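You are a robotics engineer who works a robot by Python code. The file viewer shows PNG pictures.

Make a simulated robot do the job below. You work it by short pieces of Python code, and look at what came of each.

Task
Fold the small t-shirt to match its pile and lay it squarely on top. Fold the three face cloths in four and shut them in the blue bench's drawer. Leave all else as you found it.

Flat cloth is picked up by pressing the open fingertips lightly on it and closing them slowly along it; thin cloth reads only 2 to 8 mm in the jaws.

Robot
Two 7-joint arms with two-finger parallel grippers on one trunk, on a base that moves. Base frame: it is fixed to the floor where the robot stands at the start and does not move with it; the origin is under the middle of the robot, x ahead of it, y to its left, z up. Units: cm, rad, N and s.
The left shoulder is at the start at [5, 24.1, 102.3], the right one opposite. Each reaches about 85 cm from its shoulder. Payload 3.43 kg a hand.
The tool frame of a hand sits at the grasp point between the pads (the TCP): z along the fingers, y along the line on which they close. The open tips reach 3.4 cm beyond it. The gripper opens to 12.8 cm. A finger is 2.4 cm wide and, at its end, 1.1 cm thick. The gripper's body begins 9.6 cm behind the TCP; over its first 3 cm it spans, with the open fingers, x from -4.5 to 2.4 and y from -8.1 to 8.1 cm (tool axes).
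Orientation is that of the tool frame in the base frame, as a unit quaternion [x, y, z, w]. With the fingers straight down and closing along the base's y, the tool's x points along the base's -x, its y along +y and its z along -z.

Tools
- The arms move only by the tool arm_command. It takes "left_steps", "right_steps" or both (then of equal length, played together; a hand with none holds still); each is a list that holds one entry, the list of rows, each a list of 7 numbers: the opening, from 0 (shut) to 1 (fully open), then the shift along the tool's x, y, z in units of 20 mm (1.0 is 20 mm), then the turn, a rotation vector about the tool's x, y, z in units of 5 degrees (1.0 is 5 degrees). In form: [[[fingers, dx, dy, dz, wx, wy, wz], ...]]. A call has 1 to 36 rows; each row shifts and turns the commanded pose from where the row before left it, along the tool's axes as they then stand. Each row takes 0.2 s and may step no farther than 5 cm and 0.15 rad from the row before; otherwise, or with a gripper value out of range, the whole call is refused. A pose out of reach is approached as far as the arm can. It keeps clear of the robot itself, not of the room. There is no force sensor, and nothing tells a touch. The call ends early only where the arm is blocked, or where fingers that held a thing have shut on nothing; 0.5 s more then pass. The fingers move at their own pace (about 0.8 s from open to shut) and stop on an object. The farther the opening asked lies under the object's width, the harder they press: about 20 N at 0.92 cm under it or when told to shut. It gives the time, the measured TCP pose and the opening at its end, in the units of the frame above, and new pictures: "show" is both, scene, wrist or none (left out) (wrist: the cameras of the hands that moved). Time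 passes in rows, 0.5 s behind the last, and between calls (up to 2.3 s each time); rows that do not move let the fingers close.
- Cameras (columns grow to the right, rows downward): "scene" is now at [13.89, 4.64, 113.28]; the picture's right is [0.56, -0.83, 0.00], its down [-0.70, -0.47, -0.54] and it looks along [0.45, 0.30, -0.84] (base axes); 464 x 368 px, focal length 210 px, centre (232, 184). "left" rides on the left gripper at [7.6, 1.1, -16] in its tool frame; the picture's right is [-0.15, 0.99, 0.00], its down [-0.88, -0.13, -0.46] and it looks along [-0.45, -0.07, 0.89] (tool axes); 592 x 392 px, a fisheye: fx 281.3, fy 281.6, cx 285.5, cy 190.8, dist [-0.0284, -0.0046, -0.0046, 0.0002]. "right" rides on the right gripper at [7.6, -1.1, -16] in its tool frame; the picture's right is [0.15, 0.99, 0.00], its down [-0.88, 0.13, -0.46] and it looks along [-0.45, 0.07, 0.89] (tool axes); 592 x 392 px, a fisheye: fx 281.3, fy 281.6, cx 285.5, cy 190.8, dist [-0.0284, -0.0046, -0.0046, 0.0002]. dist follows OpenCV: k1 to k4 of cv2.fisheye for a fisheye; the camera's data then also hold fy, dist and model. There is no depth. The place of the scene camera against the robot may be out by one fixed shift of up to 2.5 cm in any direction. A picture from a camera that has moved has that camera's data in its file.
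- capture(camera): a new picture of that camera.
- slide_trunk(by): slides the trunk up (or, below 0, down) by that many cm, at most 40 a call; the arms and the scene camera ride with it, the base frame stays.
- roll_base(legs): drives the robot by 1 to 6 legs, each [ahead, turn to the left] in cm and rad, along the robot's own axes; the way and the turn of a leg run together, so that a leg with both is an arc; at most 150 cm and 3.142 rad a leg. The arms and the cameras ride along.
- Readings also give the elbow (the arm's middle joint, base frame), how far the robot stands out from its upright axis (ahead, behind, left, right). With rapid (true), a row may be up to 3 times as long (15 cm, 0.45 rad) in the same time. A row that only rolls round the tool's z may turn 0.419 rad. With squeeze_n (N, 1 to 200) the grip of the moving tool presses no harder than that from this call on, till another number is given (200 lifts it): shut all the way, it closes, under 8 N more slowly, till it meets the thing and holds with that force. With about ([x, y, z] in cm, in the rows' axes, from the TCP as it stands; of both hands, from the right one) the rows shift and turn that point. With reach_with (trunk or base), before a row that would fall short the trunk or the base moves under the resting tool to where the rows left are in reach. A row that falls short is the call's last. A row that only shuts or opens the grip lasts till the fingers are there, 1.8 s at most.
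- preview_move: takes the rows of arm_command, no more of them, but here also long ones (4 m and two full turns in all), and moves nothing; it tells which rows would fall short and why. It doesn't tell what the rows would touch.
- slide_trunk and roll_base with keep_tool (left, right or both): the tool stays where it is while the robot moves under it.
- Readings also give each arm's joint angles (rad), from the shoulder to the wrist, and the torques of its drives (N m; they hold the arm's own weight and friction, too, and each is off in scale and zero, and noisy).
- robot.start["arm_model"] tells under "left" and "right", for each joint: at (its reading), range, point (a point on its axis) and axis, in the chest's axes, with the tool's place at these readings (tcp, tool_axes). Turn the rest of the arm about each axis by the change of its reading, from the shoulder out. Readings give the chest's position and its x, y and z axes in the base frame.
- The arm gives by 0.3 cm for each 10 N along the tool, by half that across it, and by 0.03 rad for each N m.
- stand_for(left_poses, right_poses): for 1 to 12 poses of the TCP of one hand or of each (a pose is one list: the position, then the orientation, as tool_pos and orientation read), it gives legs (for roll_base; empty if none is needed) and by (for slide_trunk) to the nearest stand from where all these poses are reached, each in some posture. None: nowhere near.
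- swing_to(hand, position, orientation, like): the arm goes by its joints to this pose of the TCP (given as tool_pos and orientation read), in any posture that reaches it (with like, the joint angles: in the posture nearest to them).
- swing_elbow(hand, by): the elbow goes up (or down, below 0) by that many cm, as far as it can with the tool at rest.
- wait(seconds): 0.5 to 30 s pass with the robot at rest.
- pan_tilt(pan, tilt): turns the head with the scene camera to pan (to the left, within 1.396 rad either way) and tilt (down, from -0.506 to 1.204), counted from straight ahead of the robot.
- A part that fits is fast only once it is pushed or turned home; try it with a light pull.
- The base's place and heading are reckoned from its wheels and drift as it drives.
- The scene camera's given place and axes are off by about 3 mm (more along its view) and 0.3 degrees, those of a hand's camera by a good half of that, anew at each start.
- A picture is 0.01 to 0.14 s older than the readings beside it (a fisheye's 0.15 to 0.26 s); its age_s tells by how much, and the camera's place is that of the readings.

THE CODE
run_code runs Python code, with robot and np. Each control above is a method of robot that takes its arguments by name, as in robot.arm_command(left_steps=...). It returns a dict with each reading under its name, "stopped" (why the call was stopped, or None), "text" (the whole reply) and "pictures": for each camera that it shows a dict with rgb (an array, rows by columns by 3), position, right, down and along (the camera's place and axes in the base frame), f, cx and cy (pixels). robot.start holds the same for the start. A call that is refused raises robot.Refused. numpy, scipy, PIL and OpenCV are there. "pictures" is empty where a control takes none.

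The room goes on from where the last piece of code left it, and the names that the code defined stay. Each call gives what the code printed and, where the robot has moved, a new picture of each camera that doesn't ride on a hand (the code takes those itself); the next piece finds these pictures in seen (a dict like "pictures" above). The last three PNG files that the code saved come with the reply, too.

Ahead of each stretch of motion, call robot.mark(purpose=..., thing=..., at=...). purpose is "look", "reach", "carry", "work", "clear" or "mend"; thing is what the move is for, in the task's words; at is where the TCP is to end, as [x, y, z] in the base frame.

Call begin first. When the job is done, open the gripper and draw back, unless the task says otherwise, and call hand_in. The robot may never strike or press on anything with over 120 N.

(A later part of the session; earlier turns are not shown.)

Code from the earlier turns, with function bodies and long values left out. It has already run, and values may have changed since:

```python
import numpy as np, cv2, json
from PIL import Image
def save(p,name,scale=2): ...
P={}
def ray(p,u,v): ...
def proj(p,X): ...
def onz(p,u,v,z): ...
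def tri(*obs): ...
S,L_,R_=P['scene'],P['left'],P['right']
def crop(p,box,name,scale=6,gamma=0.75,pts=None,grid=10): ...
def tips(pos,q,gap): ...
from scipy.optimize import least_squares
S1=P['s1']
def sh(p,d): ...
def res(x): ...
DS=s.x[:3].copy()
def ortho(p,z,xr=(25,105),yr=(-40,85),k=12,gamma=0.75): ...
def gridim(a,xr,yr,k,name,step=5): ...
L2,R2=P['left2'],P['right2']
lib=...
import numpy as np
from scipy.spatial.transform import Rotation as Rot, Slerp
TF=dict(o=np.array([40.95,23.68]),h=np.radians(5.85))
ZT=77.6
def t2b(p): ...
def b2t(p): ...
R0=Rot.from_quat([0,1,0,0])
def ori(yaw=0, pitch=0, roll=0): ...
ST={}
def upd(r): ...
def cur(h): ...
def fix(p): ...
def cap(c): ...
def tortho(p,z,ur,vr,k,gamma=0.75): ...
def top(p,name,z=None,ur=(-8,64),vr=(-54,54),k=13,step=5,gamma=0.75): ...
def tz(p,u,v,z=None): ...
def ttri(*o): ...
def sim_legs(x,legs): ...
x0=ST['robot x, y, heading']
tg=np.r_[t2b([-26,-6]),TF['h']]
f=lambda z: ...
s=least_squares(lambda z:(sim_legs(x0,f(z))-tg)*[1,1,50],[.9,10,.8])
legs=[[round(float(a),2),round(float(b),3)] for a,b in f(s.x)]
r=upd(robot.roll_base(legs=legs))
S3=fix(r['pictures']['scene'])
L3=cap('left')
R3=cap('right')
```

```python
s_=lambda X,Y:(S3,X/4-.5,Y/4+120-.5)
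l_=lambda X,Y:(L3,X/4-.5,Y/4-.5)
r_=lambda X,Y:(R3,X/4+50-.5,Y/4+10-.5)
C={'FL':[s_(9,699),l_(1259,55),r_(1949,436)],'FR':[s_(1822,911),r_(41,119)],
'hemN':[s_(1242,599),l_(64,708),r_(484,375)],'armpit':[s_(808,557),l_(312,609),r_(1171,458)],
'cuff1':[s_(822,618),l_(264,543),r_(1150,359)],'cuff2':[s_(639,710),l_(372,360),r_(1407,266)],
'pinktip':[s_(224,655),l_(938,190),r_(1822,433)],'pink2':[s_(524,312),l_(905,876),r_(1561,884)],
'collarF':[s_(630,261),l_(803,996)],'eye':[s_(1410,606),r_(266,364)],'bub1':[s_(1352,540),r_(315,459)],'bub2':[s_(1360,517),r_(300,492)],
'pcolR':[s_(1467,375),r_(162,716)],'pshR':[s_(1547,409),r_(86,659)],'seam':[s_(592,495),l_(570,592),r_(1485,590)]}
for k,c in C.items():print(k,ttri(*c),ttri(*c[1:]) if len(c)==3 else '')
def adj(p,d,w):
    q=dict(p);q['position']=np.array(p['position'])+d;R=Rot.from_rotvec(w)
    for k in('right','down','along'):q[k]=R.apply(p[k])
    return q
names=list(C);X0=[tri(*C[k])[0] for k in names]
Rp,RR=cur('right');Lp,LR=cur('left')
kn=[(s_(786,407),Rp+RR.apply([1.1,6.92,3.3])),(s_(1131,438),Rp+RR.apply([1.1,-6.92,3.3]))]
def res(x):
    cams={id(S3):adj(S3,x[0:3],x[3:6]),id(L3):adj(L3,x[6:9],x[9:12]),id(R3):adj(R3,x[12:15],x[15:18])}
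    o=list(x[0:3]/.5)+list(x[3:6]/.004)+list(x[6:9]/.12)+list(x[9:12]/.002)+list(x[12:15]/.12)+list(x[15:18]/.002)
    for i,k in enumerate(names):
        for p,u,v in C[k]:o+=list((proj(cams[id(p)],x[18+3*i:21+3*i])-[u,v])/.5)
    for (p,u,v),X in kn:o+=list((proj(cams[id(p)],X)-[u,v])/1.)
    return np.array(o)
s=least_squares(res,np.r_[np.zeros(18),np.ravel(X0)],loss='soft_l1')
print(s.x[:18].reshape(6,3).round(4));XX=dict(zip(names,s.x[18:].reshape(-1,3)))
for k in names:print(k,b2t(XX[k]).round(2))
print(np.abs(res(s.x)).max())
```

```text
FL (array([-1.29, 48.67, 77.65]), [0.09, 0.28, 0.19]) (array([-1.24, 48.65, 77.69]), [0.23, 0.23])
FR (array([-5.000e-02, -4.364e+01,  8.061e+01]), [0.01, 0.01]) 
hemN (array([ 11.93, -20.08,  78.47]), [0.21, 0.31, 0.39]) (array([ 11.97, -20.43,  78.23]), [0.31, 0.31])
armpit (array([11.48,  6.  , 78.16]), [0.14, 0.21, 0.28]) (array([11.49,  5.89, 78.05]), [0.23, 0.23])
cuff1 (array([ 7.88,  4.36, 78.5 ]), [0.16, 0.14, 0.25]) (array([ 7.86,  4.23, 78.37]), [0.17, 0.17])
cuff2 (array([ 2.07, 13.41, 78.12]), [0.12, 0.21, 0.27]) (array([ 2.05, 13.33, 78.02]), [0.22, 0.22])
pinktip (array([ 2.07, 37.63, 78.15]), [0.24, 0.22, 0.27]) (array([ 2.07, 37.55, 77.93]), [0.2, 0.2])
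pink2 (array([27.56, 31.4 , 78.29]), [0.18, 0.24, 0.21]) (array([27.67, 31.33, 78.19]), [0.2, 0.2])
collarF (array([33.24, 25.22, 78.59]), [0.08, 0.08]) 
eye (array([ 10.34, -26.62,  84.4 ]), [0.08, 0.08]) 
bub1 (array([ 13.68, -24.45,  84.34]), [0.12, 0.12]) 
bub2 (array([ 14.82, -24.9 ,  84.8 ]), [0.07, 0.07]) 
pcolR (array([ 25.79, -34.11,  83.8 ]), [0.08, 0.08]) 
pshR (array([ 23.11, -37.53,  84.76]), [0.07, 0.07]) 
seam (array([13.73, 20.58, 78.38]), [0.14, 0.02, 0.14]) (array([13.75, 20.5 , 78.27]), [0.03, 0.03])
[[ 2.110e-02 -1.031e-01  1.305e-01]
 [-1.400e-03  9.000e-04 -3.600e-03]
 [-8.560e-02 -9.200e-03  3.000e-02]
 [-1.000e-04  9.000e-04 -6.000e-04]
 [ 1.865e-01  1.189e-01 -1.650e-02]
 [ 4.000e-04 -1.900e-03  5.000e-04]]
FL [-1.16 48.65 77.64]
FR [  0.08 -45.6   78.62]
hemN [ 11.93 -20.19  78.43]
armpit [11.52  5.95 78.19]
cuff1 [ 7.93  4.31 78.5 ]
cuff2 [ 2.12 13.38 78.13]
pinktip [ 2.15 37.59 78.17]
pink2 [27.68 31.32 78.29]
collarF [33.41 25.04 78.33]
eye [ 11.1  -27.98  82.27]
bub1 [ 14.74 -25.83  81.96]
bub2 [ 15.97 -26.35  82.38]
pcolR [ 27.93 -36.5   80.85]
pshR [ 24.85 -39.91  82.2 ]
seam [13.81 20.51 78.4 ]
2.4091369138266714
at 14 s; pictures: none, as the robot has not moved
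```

```python
ZT=77.8
S3a=adj(S3,s.x[0:3],s.x[3:6]);L3a=adj(L3,s.x[6:9],s.x[9:12]);R3a=adj(R3,s.x[12:15],s.x[15:18])
FL=XX['FL'][:2];FR=(onz(S3a,*s_(1822,911)[1:],ZT)[:2]+onz(R3a,*r_(41,119)[1:],ZT)[:2])/2
print(onz(S3a,*s_(1822,911)[1:],ZT),onz(R3a,*r_(41,119)[1:],ZT))
e=FL-FR;TF['o']=(FL+FR)/2;TF['h']=np.arctan2(e[1],e[0])-np.pi/2;print(TF,np.linalg.norm(e),np.degrees(TF['h']))
for k in names:print(k,b2t(XX[k]).round(2))
print('hemF',tz(L3a,*l_(283,1143)[1:],78.3),'collarN',tz(S3a,*s_(579,378)[1:],78.3),'back',tz(S3a,*s_(485,60)[1:]),tz(S3a,*s_(1447,120)[1:]))
print('robot',b2t(ST['robot x, y, heading'][:2]),b2t(ST['chest position']))
a=top(S3a,'a.png',z=81.7,ur=(0,34),vr=(-48,-18),k=24,step=2);b=top(R3a,'b.png',z=81.7,ur=(0,34),vr=(-48,-18),k=24,step=2)
Image.fromarray(np.hstack([np.array(a),np.array(b)])).save('a.png')
lib2=r'''
AM=robot.start['arm_model']
def fk(h,q):
    m=AM[h];R=np.eye(3);t=np.zeros(3);pts=[];ax=[]
    for i in range(7):
        p=np.array(m['point'][i]);a=np.array(m['axis'][i]);a=a/np.linalg.norm(a)
        pts.append(R@p+t);ax.append(R@a)
        Ri=Rot.from_rotvec(a*(q[i]-m['at'][i])).as_matrix()
        t=R@(p-Ri@p)+t;R=R@Ri
    return R@np.array(m['tcp'])+t,R@np.array(m['tool_axes']).T,np.array(pts),np.array(ax)
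def chest(): return np.array(ST['chest position']),np.array(ST['chest axes']).T
def tipoff(R,gap=0.):
    # vector from TCP to the lowest fingertip line's middle
    x=R.apply([1,0,0]);s=np.clip(-x[2]*8,-1,1)
    return R.apply([1.1*s,0,3.4])
def tcp_for(tip,R):
    # tip: bench-frame (u,v,height above the bench top) of the fingertips' lowest edge
    x=R.apply([1,0,0]);z=R.apply([0,0,1])
    p=t2b([tip[0],tip[1],ZT+tip[2]])-3.4*z
    p[2]+=1.1*abs(x[2]);return p
def tip_of(h):
    p,R=cur(h);x=R.apply([1,0,0]);t=b2t(p+R.apply([0,0,3.4]));t[2]-=ZT+1.1*abs(x[2]);return t.round(2)
def to_rows(h,poses,start=None):
    p,R=start or cur(h);rows=[]
    for (P_,Q,g) in poses:
        d=R.inv().apply(P_-p)/2.;w=(R.inv()*Q).as_rotvec()/np.radians(5)
        rows.append([float(np.clip(g/12.8,0,1))]+[float(a) for a in d]+[float(a) for a in w]);p,R=P_,Q
    return rows
def ease(t): return t*t*(3-2*t)
def seg(a,b,n,ez=False):
    sl=Slerp([0,1],Rot.concatenate([a[1],b[1]]));o=[]
    for i in range(1,n+1):
        t=i/n;t=0.5*t+0.5*ease(t) if ez else t
        o.append((a[0]+(b[0]-a[0])*t,sl(t),a[2]+(b[2]-a[2])*t))
    return o
def nrows(a,b,v=4.,w=.12):
    return max(1,int(np.ceil(max(np.linalg.norm(b[0]-a[0])/v,(a[1].inv()*b[1]).magnitude()/w))))
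GAP={'left':12.8,'right':12.8}
def now(h): p,R=cur(h);return (p,R,GAP[h])
def K(u,v,z,g,yaw=0,pitch=0,roll=0):
    R=ori(yaw,pitch,roll);return (tcp_for((u,v,z),R),R,g)
def smooth(path,start,it=1):
    P_=np.array([start[0]]+[p[0] for p in path])
    for _ in range(it):P_[1:-1]=.25*P_[:-2]+.5*P_[1:-1]+.25*P_[2:]
    return [(P_[i+1],p[1],p[2]) for i,p in enumerate(path)]
def through(keys,v=4.,w=.12,sm=1,ns=None):
    # keys: {hand:[poses]} -> equal-length paths
    hs=list(keys);out={h:[] for h in hs};prev={h:now(h) for h in hs}
    for i in range(len(keys[hs[0]])):
        n=max(nrows(prev[h],keys[h][i],v,w) for h in hs)
        if ns and ns[i]:n=max(n,ns[i])
        for h in hs:out[h]+=seg(prev[h],keys[h][i],n);prev[h]=keys[h][i]
    return {h:(smooth(out[h],now(h),sm) if sm else out[h]) for h in hs}
def report(r):
    s='t=%.1f stopped=%s'%(r['t'],r['stopped'])
    for h in('left','right'):
        s+='\n %s tip %s gap %.2f q %s elbow %s tq %s'%(h,tip_of(h),ST[h+'_finger_gap'],np.round(ST[h+'_joint angles'],2).tolist(),b2t(ST[h+'_elbow']).round(0).tolist(),np.round(ST[h+'_joint torques'],1).tolist())
    print(s,'\n chest',b2t(ST['chest position']).round(1))
CMD={}
def go(paths,quiet=False,**kw):
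    n=len(next(iter(paths.values())));r=None
    for i in range(0,n,36):
        a={h+'_steps':[to_rows(h,paths[h][i:i+36])] for h in paths}
        r=upd(robot.arm_command(**a,**kw))
        for h in paths:CMD[h]=paths[h][min(i+35,n-1)];GAP[h]=CMD[h][2]
        if r['stopped']:break
    if not quiet or r['stopped']:
        report(r)
        for h in paths:print(' err',h,(cur(h)[0]-paths[h][-1][0]).round(2),round(float((cur(h)[1].inv()*paths[h][-1][1]).magnitude()),3))
        if r['stopped']:print(r['text'][:600])
    return r
def prev(paths):
    a={h+'_steps':[to_rows(h,paths[h])] for h in paths}
    r=robot.preview_move(**a);print(r['text']);return r
def mark(purpose,thing,pose): robot.mark(purpose=purpose,thing=thing,at=[round(float(a),1) for a in pose[0]])
def wrist_dist(h,pose,base=None):
    c,A=chest()
    if base is not None:c=t2b(base)
    w=pose[0]-23.6*pose[1].apply([0,0,1]);s=c+A@np.array([5,24.1 if h=='left' else -24.1,0])
    return round(float(np.linalg.norm(w-s)),1),(A.T@(w-c)).round(0)
'''
open('lib2.py','w').write(lib2);exec(lib2)
for h in('left','right'):
    p,R,pts,ax=fk(h,ST[h+'_joint angles']);c,A=chest();print(c+A@p,cur(h)[0])
    q=list(ST[h+'_joint angles']);
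    for e in(0.035,0.3,0.6,2.5):
        q[3]=e;pts=fk(h,q)[2];print(e,np.linalg.norm(pts[5]-pts[1]))
```

```text
[ 45.90017207 -22.37006056  77.8       ] [ 45.68648555 -22.48819168  77.8       ]
{'o': array([40.31607813, 24.76250165]), 'h': np.float64(0.11554704517354408)} 95.01684074528666 6.620358023651545
FL [ 0.   47.51 77.64]
FR [-3.000e-02 -4.675e+01  7.862e+01]
hemN [ 12.16 -21.5   78.43]
armpit [12.11  4.64 78.19]
cuff1 [ 8.49  3.05 78.5 ]
cuff2 [ 2.81 12.2  78.13]
pinktip [ 3.16 36.41 78.17]
pink2 [28.6  29.79 78.29]
collarF [34.25 23.44 78.33]
eye [ 11.23 -29.28  82.27]
bub1 [ 14.9  -27.18  81.96]
bub2 [ 16.12 -27.71  82.38]
pcolR [ 27.95 -38.02  80.85]
pshR [ 24.81 -41.39  82.2 ]
seam [14.59 19.17 78.4 ]
hemF [ 45.24 -22.11  78.3 ] collarN [23.2  23.39 78.3 ] back [59.67 47.58 77.8 ] [ 59.84 -47.43  77.8 ]
robot [-26.41309811  -6.3396062 ] [-26.06525649  -6.11823275 117.41      ]
[ 49.08289121  67.72508815 100.0366139 ] [ 49.08  67.74 100.04]
0.035 61.06687682680601
0.3 60.918394485059665
0.6 59.462751657969754
2.5 23.047030461686838
[ 51.8803447   21.97066096 102.71013345] [ 51.87  21.99 102.74]
0.035 61.059738438999126
0.3 60.912856321382236
0.6 59.45913670774866
2.5 23.055426352398882
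at 14 s; pictures: b.png, a.png
```

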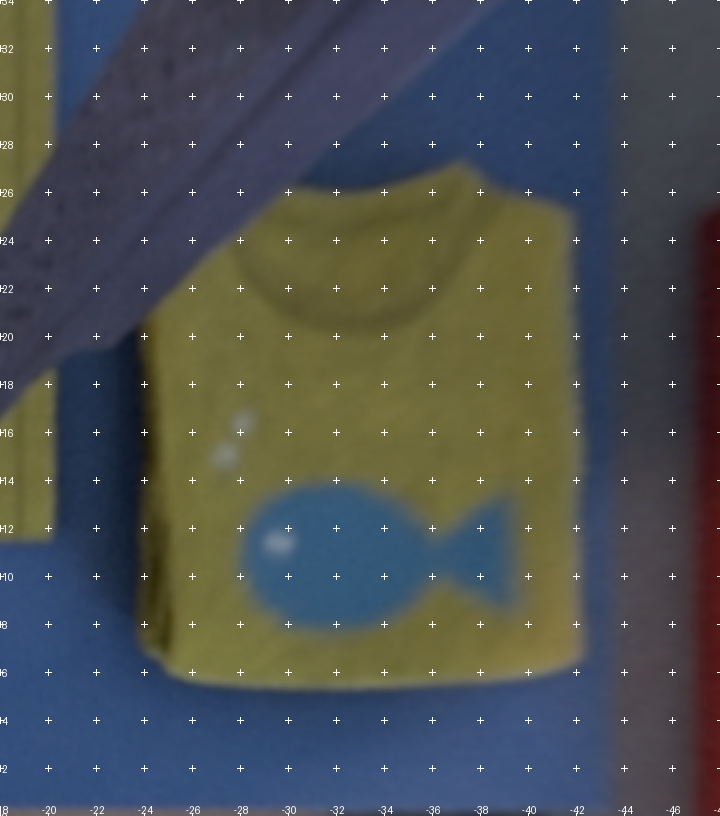

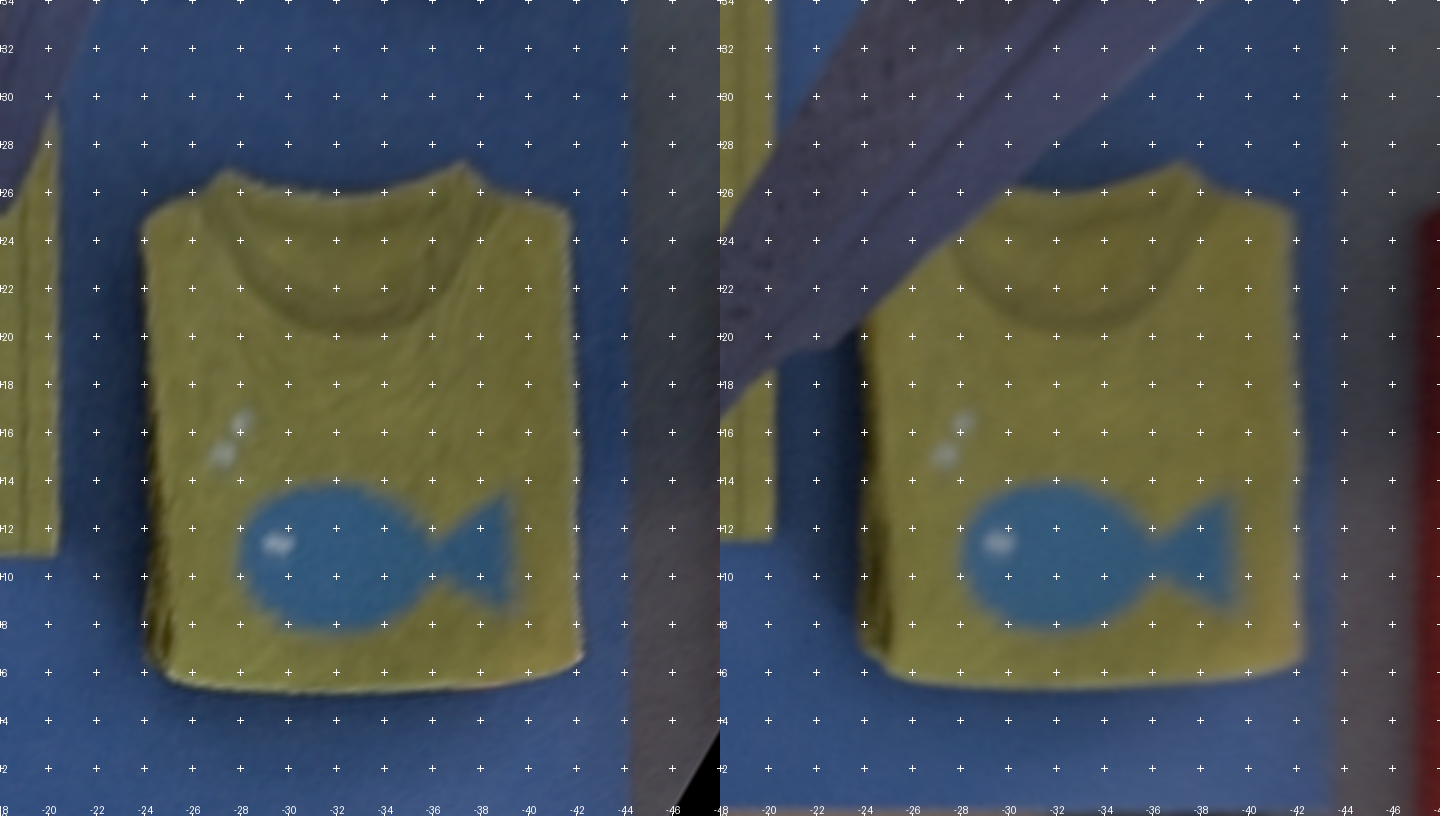

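```python
gl=K(5.85,11.6,2.5,3.5,yaw=-90);gr=K(13.9,-18.5,2.5,4.0,pitch=30)
keys={'left':[K(8,15,10,4.5,yaw=-80),gl],'right':[K(13,-17,9,4.5,pitch=26),gr]}
pa=through(keys,sm=2)
print(len(pa['left']))
r=prev(pa)
```

```text
15
every row is in reach
at 14 s; pictures: scene
```

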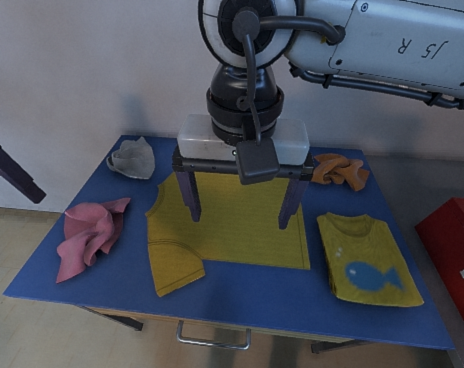

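```python
mark("reach","small t-shirt",gl)
r=go(pa)
L4=cap('left');R4=cap('right');S4=cap('scene')
crop(L4,(0,0,592,392),'b.png',2,grid=20);crop(R4,(0,0,592,392),'c.png',2,grid=20);top(S4,'a.png',z=78.2)
```

```text
t=17.6 stopped=None
 left tip [ 5.87 11.53  2.45] gap 3.51 q [-1.14, 2.56, 0.68, 2.26, 1.45, -0.86, -0.0] elbow [4.0, 34.0, 127.0] tq [10.8, -0.5, 4.3, 0.2, 0.2, 0.1, -0.0]
 right tip [ 13.96 -18.57   2.53] gap 3.90 q [1.43, 0.64, -1.97, 2.33, -2.52, 1.44, -1.26] elbow [5.0, -47.0, 113.0] tq [9.2, -0.2, 5.4, 1.6, -0.6, 0.2, 0.0] 
 chest [-26.   -6.2 117.4]
 err left [ 0.02 -0.07 -0.05] 0.002
 err right [ 0.07 -0.07  0.04] 0.006
at 18 s; pictures: scene, b.png, c.png, a.png
```

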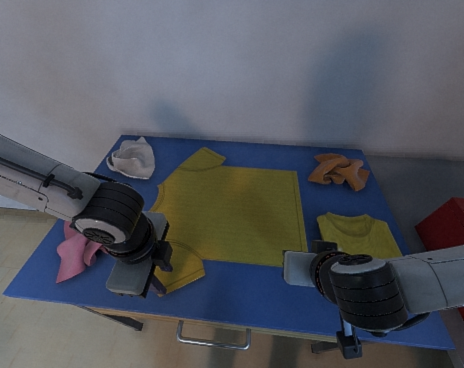

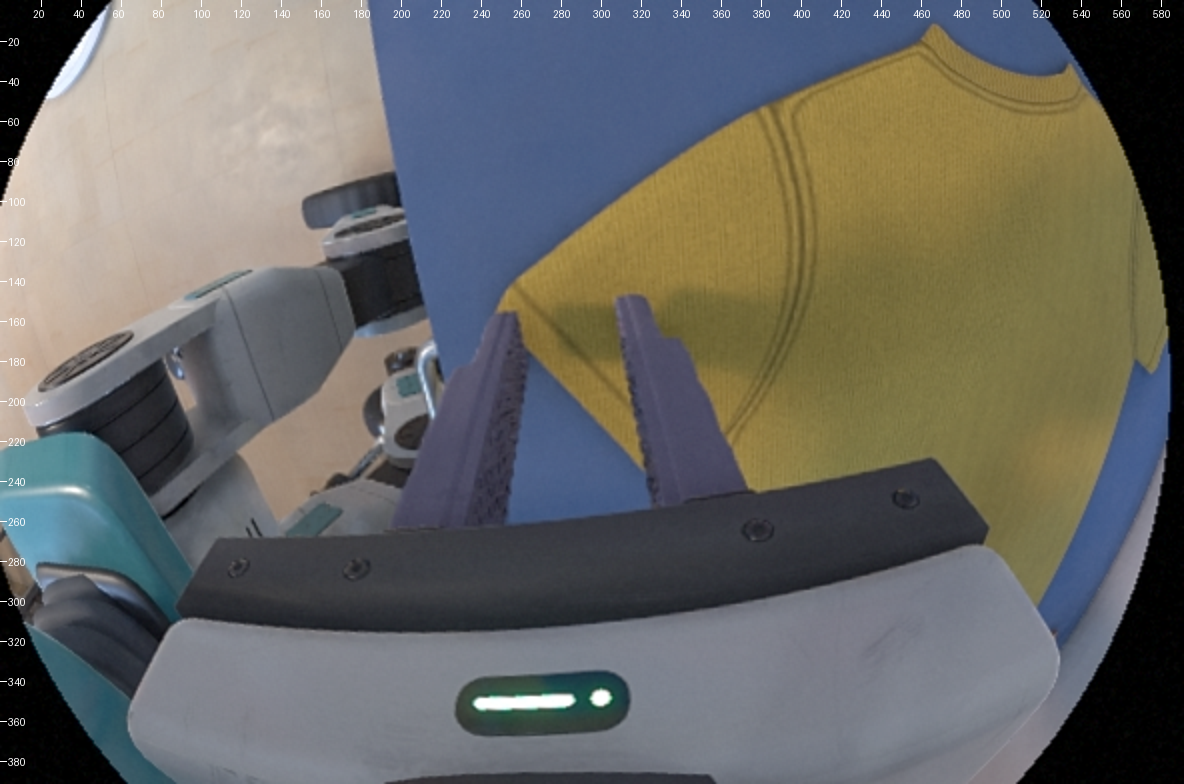

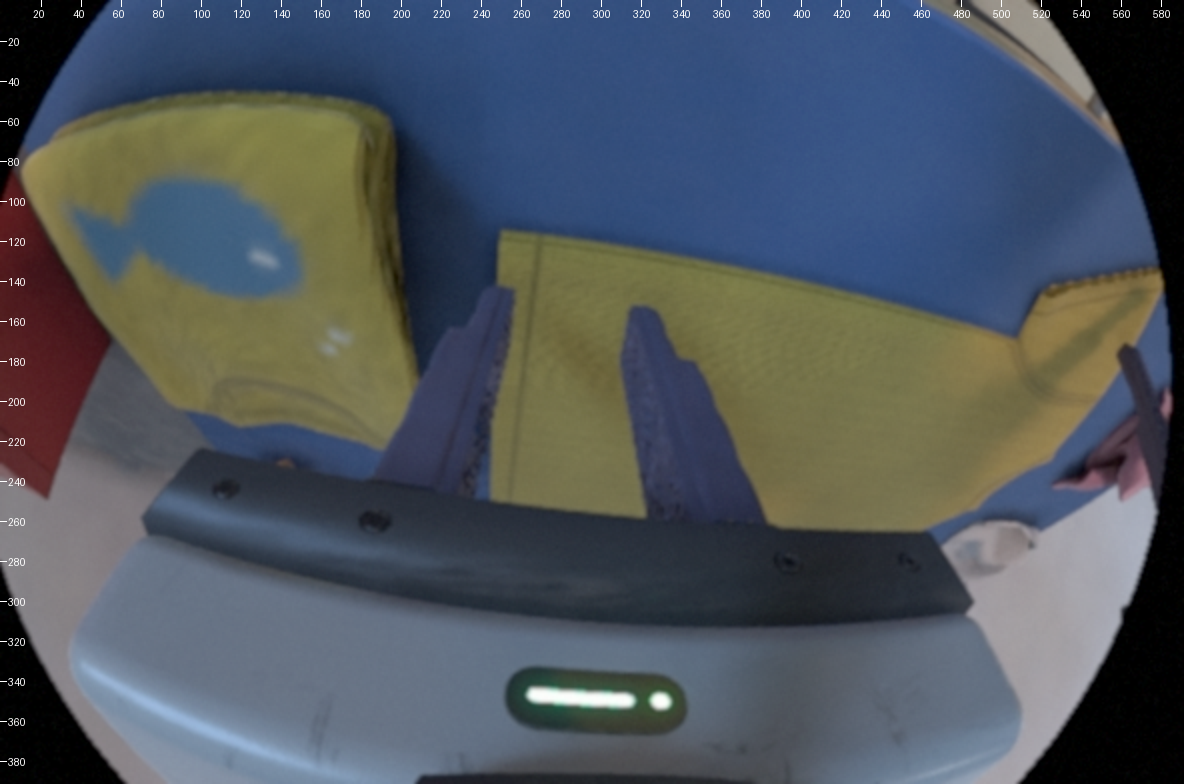

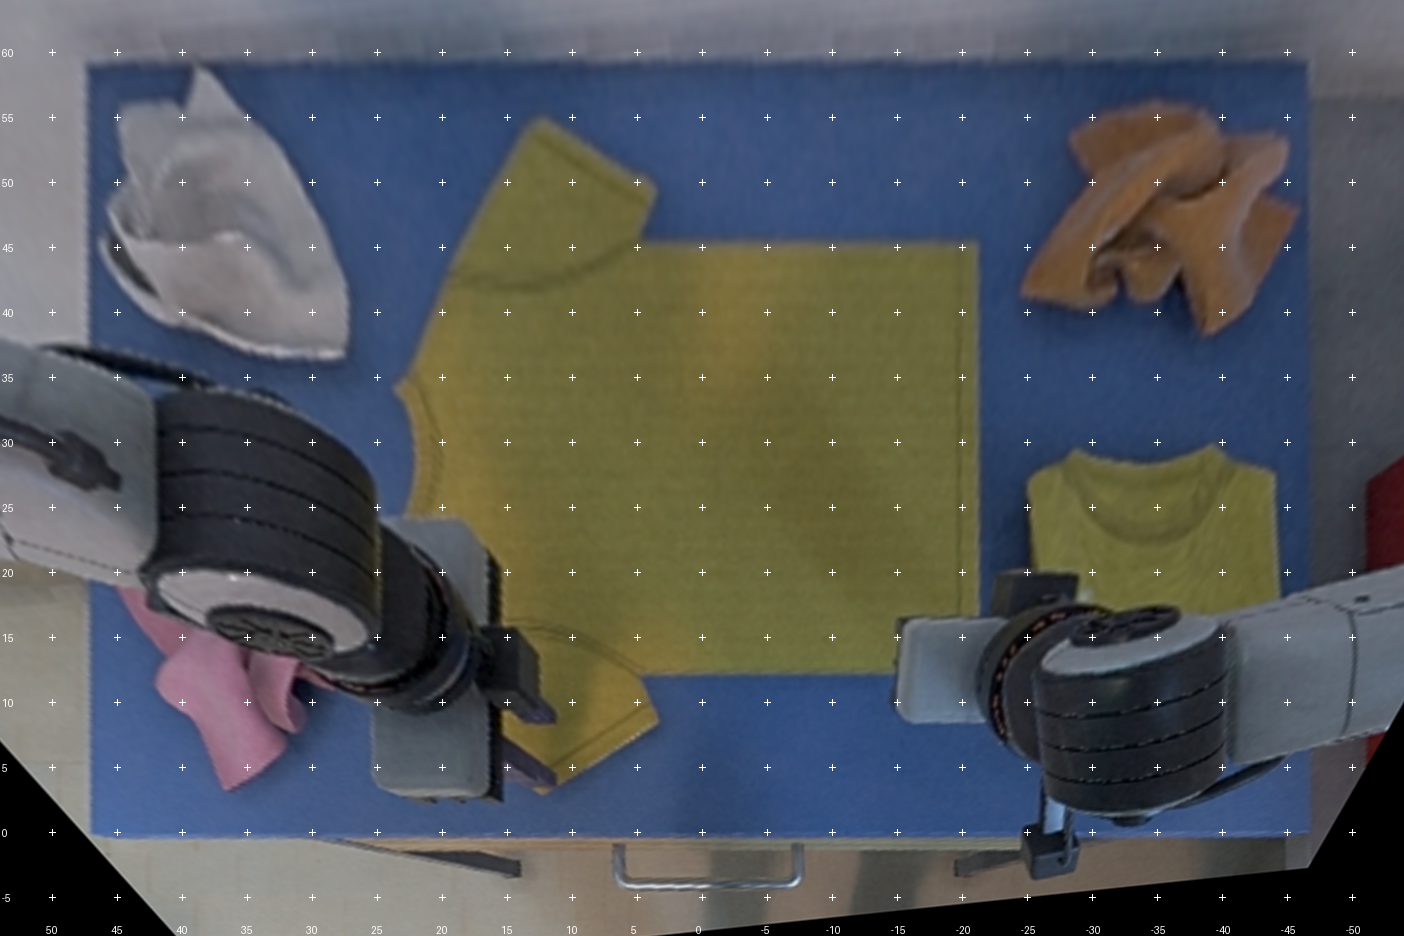

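```python
print('hem',ttri((R4,250.3,114.2),r_(484,375)),ttri((R4,250.3,114.2),l_(64,708)),ttri((R4,250.3,114.2),s_(1242,599)))
print('armpit',ttri((R4,508.5,168),r_(1171,458)),ttri((R4,508.5,168),l_(312,609)))
print('seam',ttri((L4,384,51),l_(570,592)),ttri((L4,384,51),r_(1485,590)))
print('collarN',ttri((L4,466,11.5),s_(579,378)))
print('eye',ttri((R4,131,129),r_(266,364)),ttri((R4,131,129),s_(1410,606)))
print('bub',ttri((R4,169.5,167),r_(315,459)),ttri((R4,169.5,167),s_(1352,540)))
print('hem on plane',tz(R4,250.3,114.2,78.2),'cuff',tz(L4,250,150,78.2),tz(L4,255,141,78.2))
pl=through({'left':[K(7.4,11.6,0,0,yaw=-90),K(19,11.6,9,0,yaw=-90),K(31.5,11.6,1,0,yaw=-90),K(37,11.6,1,3,yaw=-90)]})
r=prev(pl)
pr=through({'right':[K(13.9,-16.7,0,0,pitch=30),K(19,-16.7,5,0,pitch=5),K(26,-16.7,1,0,pitch=-18)]})
r=prev(pr)
```

```text
hem (array([ 11.86, -21.67,  78.35]), [0.03, 0.03]) (array([ 12.38, -21.81,  78.09]), [0.2, 0.2]) (array([ 12.68, -21.68,  77.36]), [0.15, 0.15])
armpit (array([11.86,  4.54, 78.15]), [0.04, 0.04]) (array([12.14,  4.68, 78.09]), [0.16, 0.16])
seam (array([14.57, 19.14, 78.23]), [0.0, 0.0]) (array([14.51, 19.13, 78.32]), [0.03, 0.03])
collarN (array([22.37, 22.98, 79.39]), [0.07, 0.07])
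eye (array([ 11.06, -29.75,  81.79]), [0.02, 0.02]) (array([ 11.56, -29.75,  81.36]), [0.33, 0.33])
bub (array([ 14.61, -27.29,  82.09]), [0.03, 0.03]) (array([ 14.98, -27.19,  81.78]), [0.29, 0.29])
hem on plane [ 12.02 -21.71  78.2 ] cuff [ 3.05 12.39 78.2 ] [ 3.59 13.08 78.2 ]
left hand would fall short: row 1, 6, 7, 8, 9, 10, 11 (row 1: joint 1, 2 at its end (1 is at the shoulder); short by 1.1 cm and 0.0 rad; another posture of the arm reaches the last pose; with reach_with the robot looks for a place from which the rows are in reach)
every row is in reach
at 18 s; pictures: scene
```

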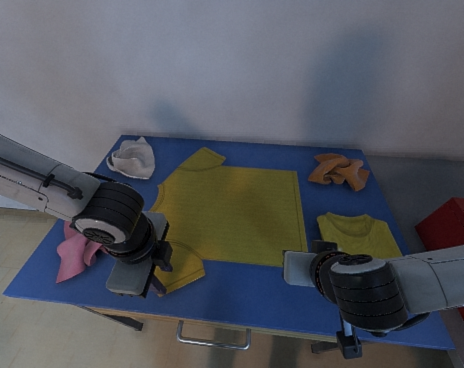

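```python
lib3=r'''
from scipy.optimize import least_squares
def ik(h,pose,q0,wq=0.02,ch=None):
    c,A=ch or chest();p=A.T@(pose[0]-c);R=A.T@pose[1].as_matrix();rg=np.array(AM[h]['range'])
    q0=np.clip(q0,rg[:,0]+.021,rg[:,1]-.021)
    def f(q):
        P_,Q,_,_=fk(h,q)
        return np.r_[P_-p,30*Rot.from_matrix(Q@R.T).as_rotvec(),wq*(q-q0)]
    s=least_squares(f,q0,bounds=(rg[:,0]+.02,rg[:,1]-.02),xtol=1e-6)
    return s.x,float(np.linalg.norm(s.fun[:6]))
def fkt(h,q):
    c,A=chest();p,R,pts,_=fk(h,q);return b2t(c+A@p).round(1),b2t(c+pts@A.T).round(1),A@R
'''
open('lib3.py','w').write(lib3);exec(lib3)
tgt=K(6.5,13,11,3.5,yaw=-90)
for q0 in ([1.2,0.7,1.9,2.2,1.9,-1.4,0],[0.8,0.9,1.4,2.2,1.9,-1.4,0],[1.7,0.7,2.3,2.2,1.6,-1.2,0]):
    q,e=ik('left',tgt,np.array(q0));print(q.round(2),round(e,3),fkt('left',q)[1][3])
qa,e=ik('left',K(5.85,13,11,3.5,yaw=-90),np.array(ST['left_joint angles']));print(qa.round(2),e)
qb,e=ik('left',tgt,np.array([1.4,0.7,2.0,2.2,1.8,-1.3,0]))
for t in np.linspace(0,1,9):print(fkt('left',qa+(qb-qa)*t)[0],fkt('left',qa+(qb-qa)*t)[1][3])
r=prev(through({'left':[K(5.85,13,11,3.5,yaw=-90)]}))
```

```text
[ 2.39 -0.38  2.55  2.3   1.27  0.92  0.17] 10.866 [1.000e-01 7.500e+00 1.375e+02]
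[ 0.89  0.8  -0.88  2.32  1.33 -1.99 -0.27] 0.0 [ -2.7  39.2 104.1]
[ 2.39 -0.38  2.55  2.3   1.27  0.92  0.17] 10.866 [1.000e-01 7.500e+00 1.375e+02]
[-0.91  2.4   0.77  2.34  1.73 -1.03 -0.21] 1.4700268543865308e-05
[ 5.9 13.  92.2] [ -1.5  37.9 130.9]
[ 17.    7.4 117.4] [-12.7  44.7 130.8]
[  6.6  11.2 147.3] [-20.   48.4 123.3]
[-22.4  23.2 159.5] [-19.5  48.7 113.1]
[-48.8  37.3 143.8] [-11.3  45.3 106.3]
[-52.7  46.1 112.7] [-1.000e-01  3.860e+01  1.074e+02]
[-33.8  45.1  88.6] [  7.8  29.3 116.2]
[-8.8 35.2 83.8] [  7.9  18.5 128.4]
[ 6.2 21.6 92.2] [1.000e-01 7.500e+00 1.375e+02]
every row is in reach
at 18 s; pictures: scene
```

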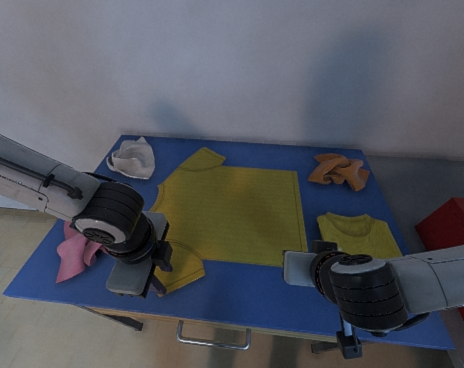

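```python
for q0 in ([1.4,0.7,-1.7,2.3,1.6,-1.4,0],[1.8,0.7,-2.1,2.3,1.6,-1.2,0]):
    qb,e=ik('left',tgt,np.array(q0));print(qb.round(2),round(e,3),fkt('left',qb)[1][3])
    for t in np.linspace(0,1,7):print('  ',fkt('left',qa+(qb-qa)*t)[0],fkt('left',qa+(qb-qa)*t)[1][3])
```

```text
[ 1.57  0.94 -1.64  2.32  1.53 -1.52 -0.2 ] 0.0 [ -1.4  42.  117.3]
   [ 5.9 13.  92.2] [ -1.5  37.9 130.9]
   [ 8.1 24.8 95.2] [-11.1  43.4 132.1]
   [ 6.4 29.8 95.1] [-18.4  47.2 127.6]
   [ 5.4 27.5 92.8] [-20.2  48.9 120.2]
   [ 5.7 20.9 91.4] [-16.3  48.5 114. ]
   [ 5.9 14.7 91.5] [ -8.7  46.  112.7]
   [ 6.5 13.  92.2] [ -1.4  42.  117.3]
[ 1.95  0.88 -2.05  2.32  1.63 -1.28 -0.2 ] 0.0 [ -1.2  40.8 124.4]
   [ 5.9 13.  92.2] [ -1.5  37.9 130.9]
   [ 8.1 25.1 95.4] [-12.2  43.7 132.4]
   [ 6.7 28.7 94.9] [-19.7  47.5 127. ]
   [ 6.5 24.  92.8] [-20.3  49.  119. ]
   [ 6.6 15.7 92.2] [-14.5  48.1 114.1]
   [ 5.8 10.4 92.2] [ -6.3  45.2 115.9]
   [ 6.5 13.  92.2] [ -1.2  40.8 124.4]
at 18 s; pictures: none, as the robot has not moved
```

```python
mark("mend","small t-shirt",gl)
r=go(through({'left':[K(5.9,12.5,9,3.5,yaw=-90)]}),quiet=True)
tgt=K(5.9,11.9,7,3.5,yaw=-90)
qb,e=ik('left',tgt,np.array([1.4,0.9,-1.5,2.3,1.5,-1.5,-0.2]))
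r=upd(robot.swing_to(hand='left',position=tgt[0].tolist(),orientation=tgt[1].as_quat().tolist(),like=qb.tolist()));report(r)
pl=through({'left':[K(7.4,11.6,0,0,yaw=-90),K(19,11.6,9,0,yaw=-90),K(31.5,11.6,1,0,yaw=-90),K(34,11.6,1,3,yaw=-90),K(37,11.6,1,3,yaw=-90,pitch=0)]})
r=prev(pl)
```

```text
t=23.5 stopped=None
 left tip [ 5.9  11.84  7.01] gap 3.51 q [1.33, 0.9, -1.54, 2.31, 1.36, -1.56, -0.16] elbow [-1.0, 41.0, 113.0] tq [9.6, 0.7, 6.1, 0.6, 0.1, 0.0, -0.0]
 right tip [ 13.93 -18.57   2.49] gap 3.90 q [1.42, 0.64, -1.98, 2.33, -2.52, 1.44, -1.26] elbow [5.0, -47.0, 113.0] tq [9.2, 0.7, 5.7, 2.0, -0.5, 0.1, -0.0] 
 chest [-26.   -6.2 117.5]
every row is in reach
at 24 s; pictures: scene
```

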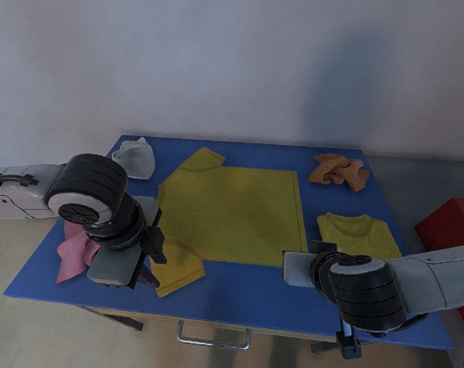

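```python
def jac(h):
    p,R,pts,ax=fk(h,ST[h+'_joint angles']);return np.array([np.cross(ax[i],(p-pts[i])/100) for i in range(7)])
tq0={h:np.array(ST[h+'_joint torques']) for h in('left','right')}
def force(h,t0):
    J=jac(h);d=np.array(ST[h+'_joint torques'])-t0
    return (-np.linalg.lstsq(J,d,rcond=None)[0]).round(1)
a=K(5.9,11.8,0.0,3.5,yaw=-90);b=K(13.8,-18.6,0.0,4.0,pitch=30)
mark("reach","small t-shirt",a)
pa=through({'left':[K(5.9,11.8,1.0,3.5,yaw=-90),a],'right':[K(13.8,-18.6,1.0,4.0,pitch=30),b]},ns=[3,3],sm=0)
r=go(pa)
for h in tq0:print(h,force(h,tq0[h]))
L5=cap('left');R5=cap('right')
crop(L5,(190,80,400,250),'b.png',5);crop(R5,(190,80,400,250),'c.png',5)
```

```text
t=25.0 stopped=None
 left tip [ 5.93 11.88  0.43] gap 3.51 q [1.19, 0.88, -1.63, 2.23, 1.17, -1.45, -0.2] elbow [-1.0, 41.0, 110.0] tq [6.6, 0.0, 3.6, 0.1, -0.1, 0.4, 0.0]
 right tip [ 13.87 -18.6    0.41] gap 3.90 q [1.37, 0.62, -2.01, 2.29, -2.6, 1.43, -1.24] elbow [5.0, -47.0, 111.0] tq [5.6, -0.3, 2.6, 1.5, 0.4, -0.5, 0.1] 
 chest [-26.2  -6.2 117.5]
 err left [0.01 0.09 0.43] 0.006
 err right [0.04 0.01 0.41] 0.01
left [ 0.5  2.1 10.4]
right [ 0.2 -2.1 11.1]
at 27 s; pictures: scene, b.png, c.png
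```

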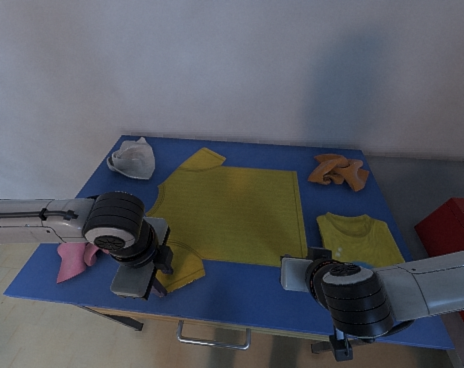

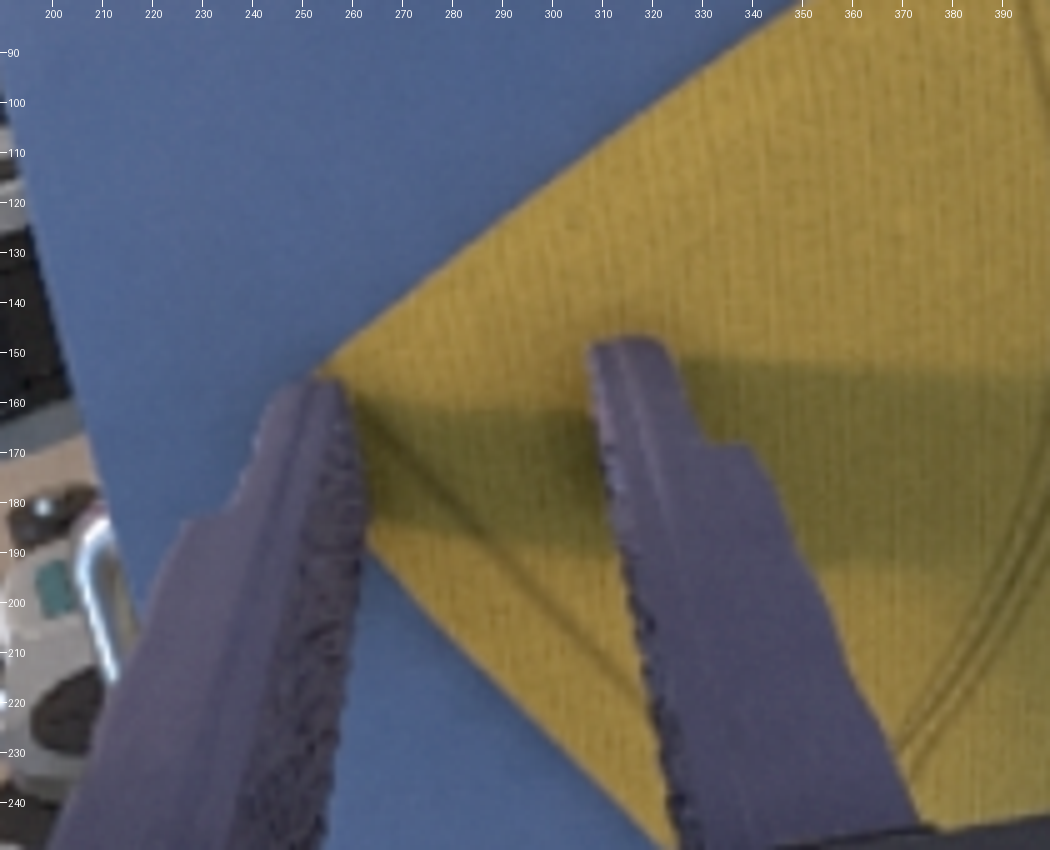

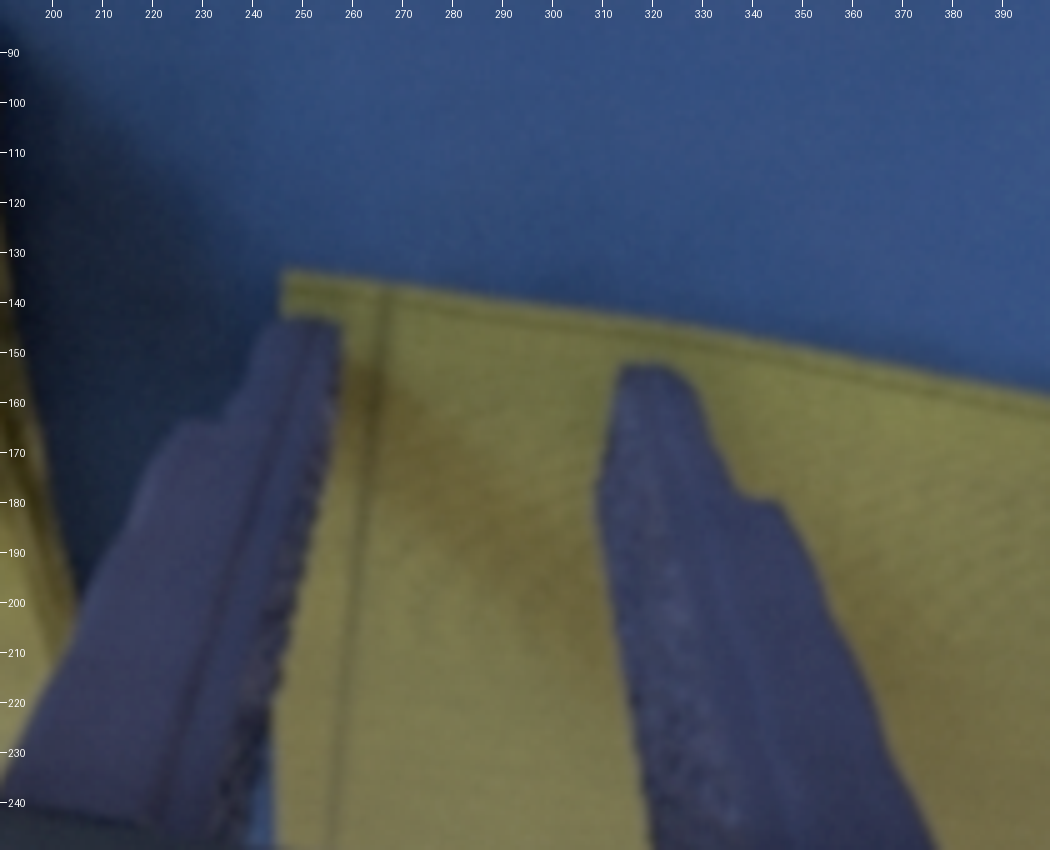

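```python
mark("work","small t-shirt",K(7.4,11.8,0.4,0,yaw=-90))
# first a small step, to see whether rows count from the commanded or the measured pose
r=upd(robot.arm_command(left_steps=[[[3.1/12.8,0,0.1,0,0,0,0]]],right_steps=[[[3.5/12.8,0,0.125,0,0,0,0]]]))
report(r)
for h in tq0:print(h,force(h,tq0[h]))
```

```text
t=27.9 stopped=None
 left tip [ 6.07 11.86  0.43] gap 3.13 q [1.2, 0.88, -1.62, 2.23, 1.17, -1.45, -0.2] elbow [-1.0, 41.0, 110.0] tq [7.6, 0.1, 3.6, 0.1, -0.4, 0.3, 0.1]
 right tip [ 13.87 -18.34   0.41] gap 3.52 q [1.37, 0.61, -2.01, 2.29, -2.6, 1.44, -1.23] elbow [5.0, -46.0, 111.0] tq [5.2, -0.7, 3.3, 1.7, 0.4, -0.6, 0.0] 
 chest [-26.2  -6.2 117.5]
left [-0.2  1.5  9. ]
right [ 0.2 -3.4 11.1]
at 28 s; pictures: scene
```

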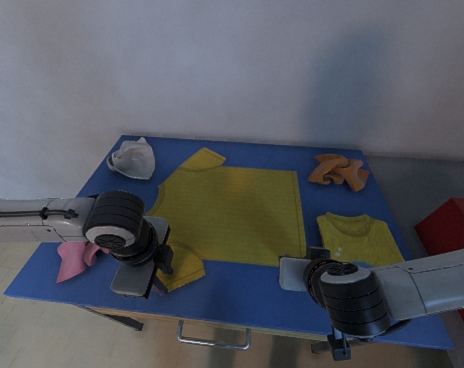

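```python
lib4=r'''
def sync(*hs):
    for h in hs or ('left','right'):
        p,R=cur(h);CMD[h]=(p,R,GAP[h])
def now(h): return CMD[h]
def go(paths,quiet=False,**kw):
    n=len(next(iter(paths.values())));r=None
    for i in range(0,n,36):
        a={h+'_steps':[to_rows(h,paths[h][i:i+36],CMD[h][:2])] for h in paths}
        r=upd(robot.arm_command(**a,**kw))
        for h in paths:CMD[h]=paths[h][min(i+35,n-1)];GAP[h]=CMD[h][2]
        if r['stopped']:break
    if not quiet or r['stopped']:
        report(r)
        for h in paths:print(' err',h,(cur(h)[0]-paths[h][-1][0]).round(2),round(float((cur(h)[1].inv()*paths[h][-1][1]).magnitude()),3))
        if r['stopped']:print(r['text'][:700]);sync(*paths)
    return r
def prev(paths):
    o=[]
    n=len(next(iter(paths.values())));k=int(np.ceil(n/36));idx=sorted(set(list(range(k-1,n,k))+[n-1]))
    a={h+'_steps':[to_rows(h,[paths[h][i] for i in idx][-36:],CMD[h][:2])] for h in paths}
    r=robot.preview_move(**a);print(r['text']);return r
def closing(pose,side,n=None,dz=0.):
    # side: +1 keeps the finger on tool +y still, -1 the other, 0 closes evenly
    p,R,g0=pose;y=R.apply([0,1,0]);y[2]=0
    n=n or max(2,int(np.ceil((g0-1.3)/0.55)))
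    gs=list(np.linspace(g0,1.3,n+1)[1:])+[0,0,0];o=[]
    for i,g in enumerate(gs):
        ge=max(g,0.5) if i!=n else 0.8
        o.append((p+side*y*(g0-ge)/2+np.array([0,0,dz]),R,g))
    return o
'''
open('lib4.py','w').write(lib4);exec(lib4)
for h,d,g in(('left',.2,3.1),('right',.25,3.5)):
    p,R,_=CMD[h];CMD[h]=(p+R.apply([0,d,0]),R,g);GAP[h]=g
r=go({h:closing(CMD[h],+1,n=4,dz=.15) for h in('left','right')})
for h in tq0:print(h,force(h,tq0[h]))
L5=cap('left');R5=cap('right')
crop(L5,(190,80,400,250),'b.png',5);crop(R5,(190,80,400,250),'c.png',5)
```

```text
t=29.4 stopped=None
 left tip [ 7.29 11.81  0.45] gap 0.48 q [1.2, 0.87, -1.61, 2.18, 1.19, -1.45, -0.23] elbow [-1.0, 40.0, 110.0] tq [8.6, 0.8, 4.2, 0.3, -0.5, 0.1, 0.0]
 right tip [ 13.88 -16.91   0.42] gap 0.53 q [1.36, 0.55, -1.99, 2.26, -2.58, 1.47, -1.22] elbow [6.0, -45.0, 111.0] tq [6.8, 0.2, 4.4, 1.1, 0.0, -0.5, 0.0] 
 chest [-26.1  -6.2 117.5]
 err left [-0.1  0.   0.3] 0.007
 err right [ 0.05 -0.04  0.27] 0.012
left [-0.2 -0.1  5. ]
right [-1.7 -2.4  8.5]
at 30 s; pictures: scene, b.png, c.png
```

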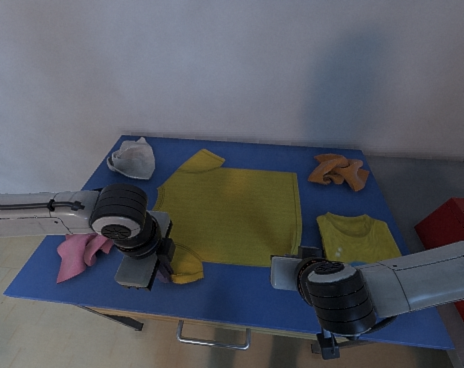

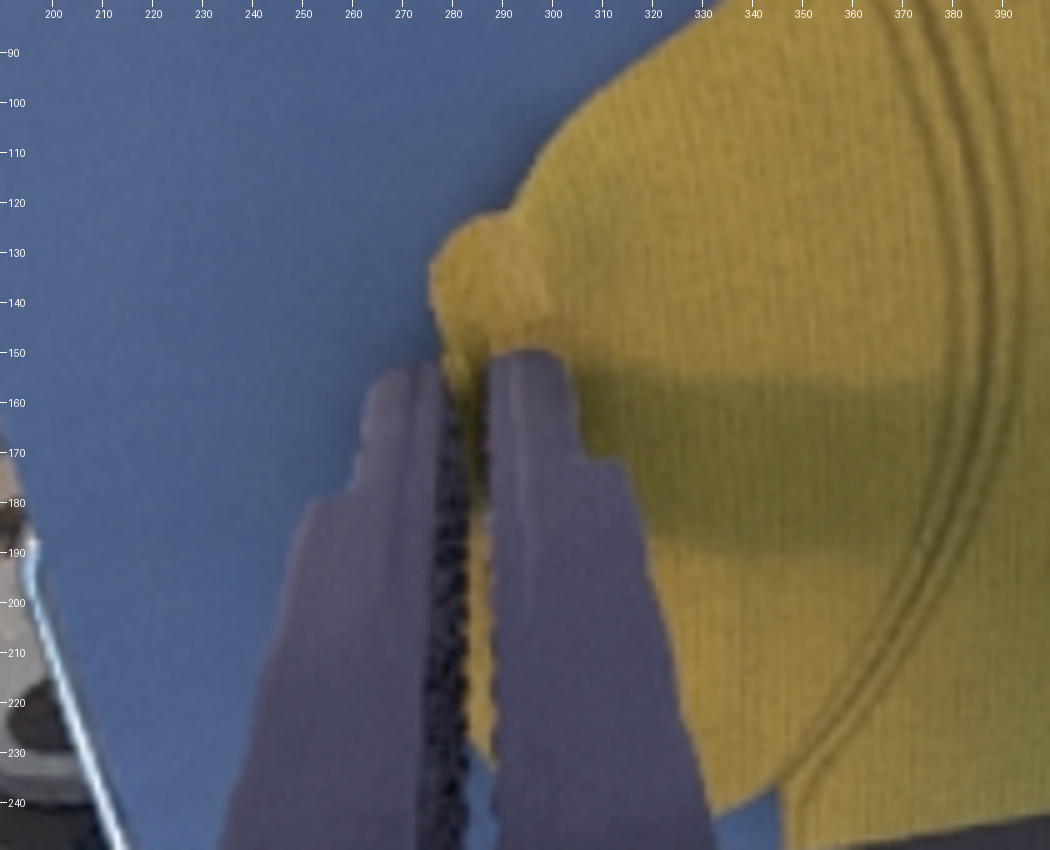

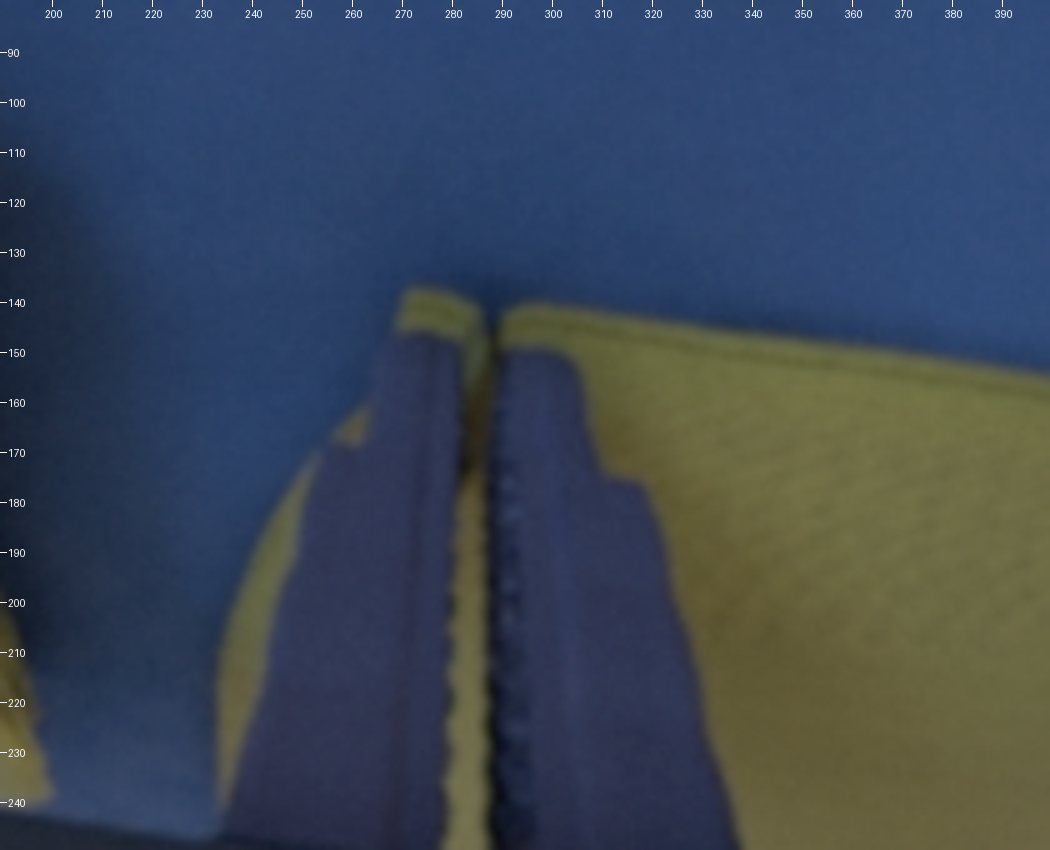

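```python
def arc(a,b,hgt,n,g=0):
    # a,b: dict(u,v,z,yaw,pitch,roll); a half-ellipse between them
    o=[]
    for i in range(1,n+1):
        t=i/n;t=.6*t+.4*ease(t);s=(1-np.cos(np.pi*t))/2;s=.75*s+.25*t
        f=lambda k:a.get(k,0)+(b.get(k,0)-a.get(k,0))*s
        fa=lambda k:a.get(k,0)+(b.get(k,0)-a.get(k,0))*t
        o.append(K(f('u'),f('v'),f('z')+hgt*np.sin(np.pi*t),g,fa('yaw'),fa('pitch'),fa('roll')))
    return o
pl=arc(dict(u=7.4,v=11.8,z=.4,yaw=-90),dict(u=30.5,v=11.8,z=1.8,yaw=-90),8,16)
pr=arc(dict(u=13.85,v=-16.9,z=.4,pitch=30),dict(u=22.6,v=-16.9,z=1.8,pitch=-18),3.6,16)
mark("work","small t-shirt",pl[-1])
r=go({'left':pl,'right':pr})
def look(z=78.4,hands=('left','right'),box=(0,0,592,392),sc=2,**kw):
    global Sx,Lx,Rx
    Sx=cap('scene');top(Sx,'a.png',z=z,**kw)
    if 'left' in hands:Lx=cap('left');crop(Lx,box,'b.png',sc,grid=20)
    if 'right' in hands:Rx=cap('right');crop(Rx,box,'c.png',sc,grid=20)
look()
```

```text
t=33.3 stopped=None
 left tip [30.51 11.8   1.81] gap 0.48 q [1.34, 0.45, -1.52, 1.16, 1.4, -1.45, -0.86] elbow [7.0, 30.0, 111.0] tq [15.2, -0.4, 6.0, 0.4, -0.1, 0.2, 0.1]
 right tip [ 22.62 -16.9    1.89] gap 0.48 q [1.42, 0.27, -1.71, 1.05, -1.39, 1.56, -2.37] elbow [9.0, -36.0, 112.0] tq [14.3, -0.2, 5.9, -0.5, 0.3, 0.3, -0.0] 
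 chest [-26.1  -6.2 117.4]
 err left [ 0.02 -0.    0.01] 0.006
 err right [ 0.   -0.    0.09] 0.004
at 33 s; pictures: scene, a.png, b.png, c.png
```

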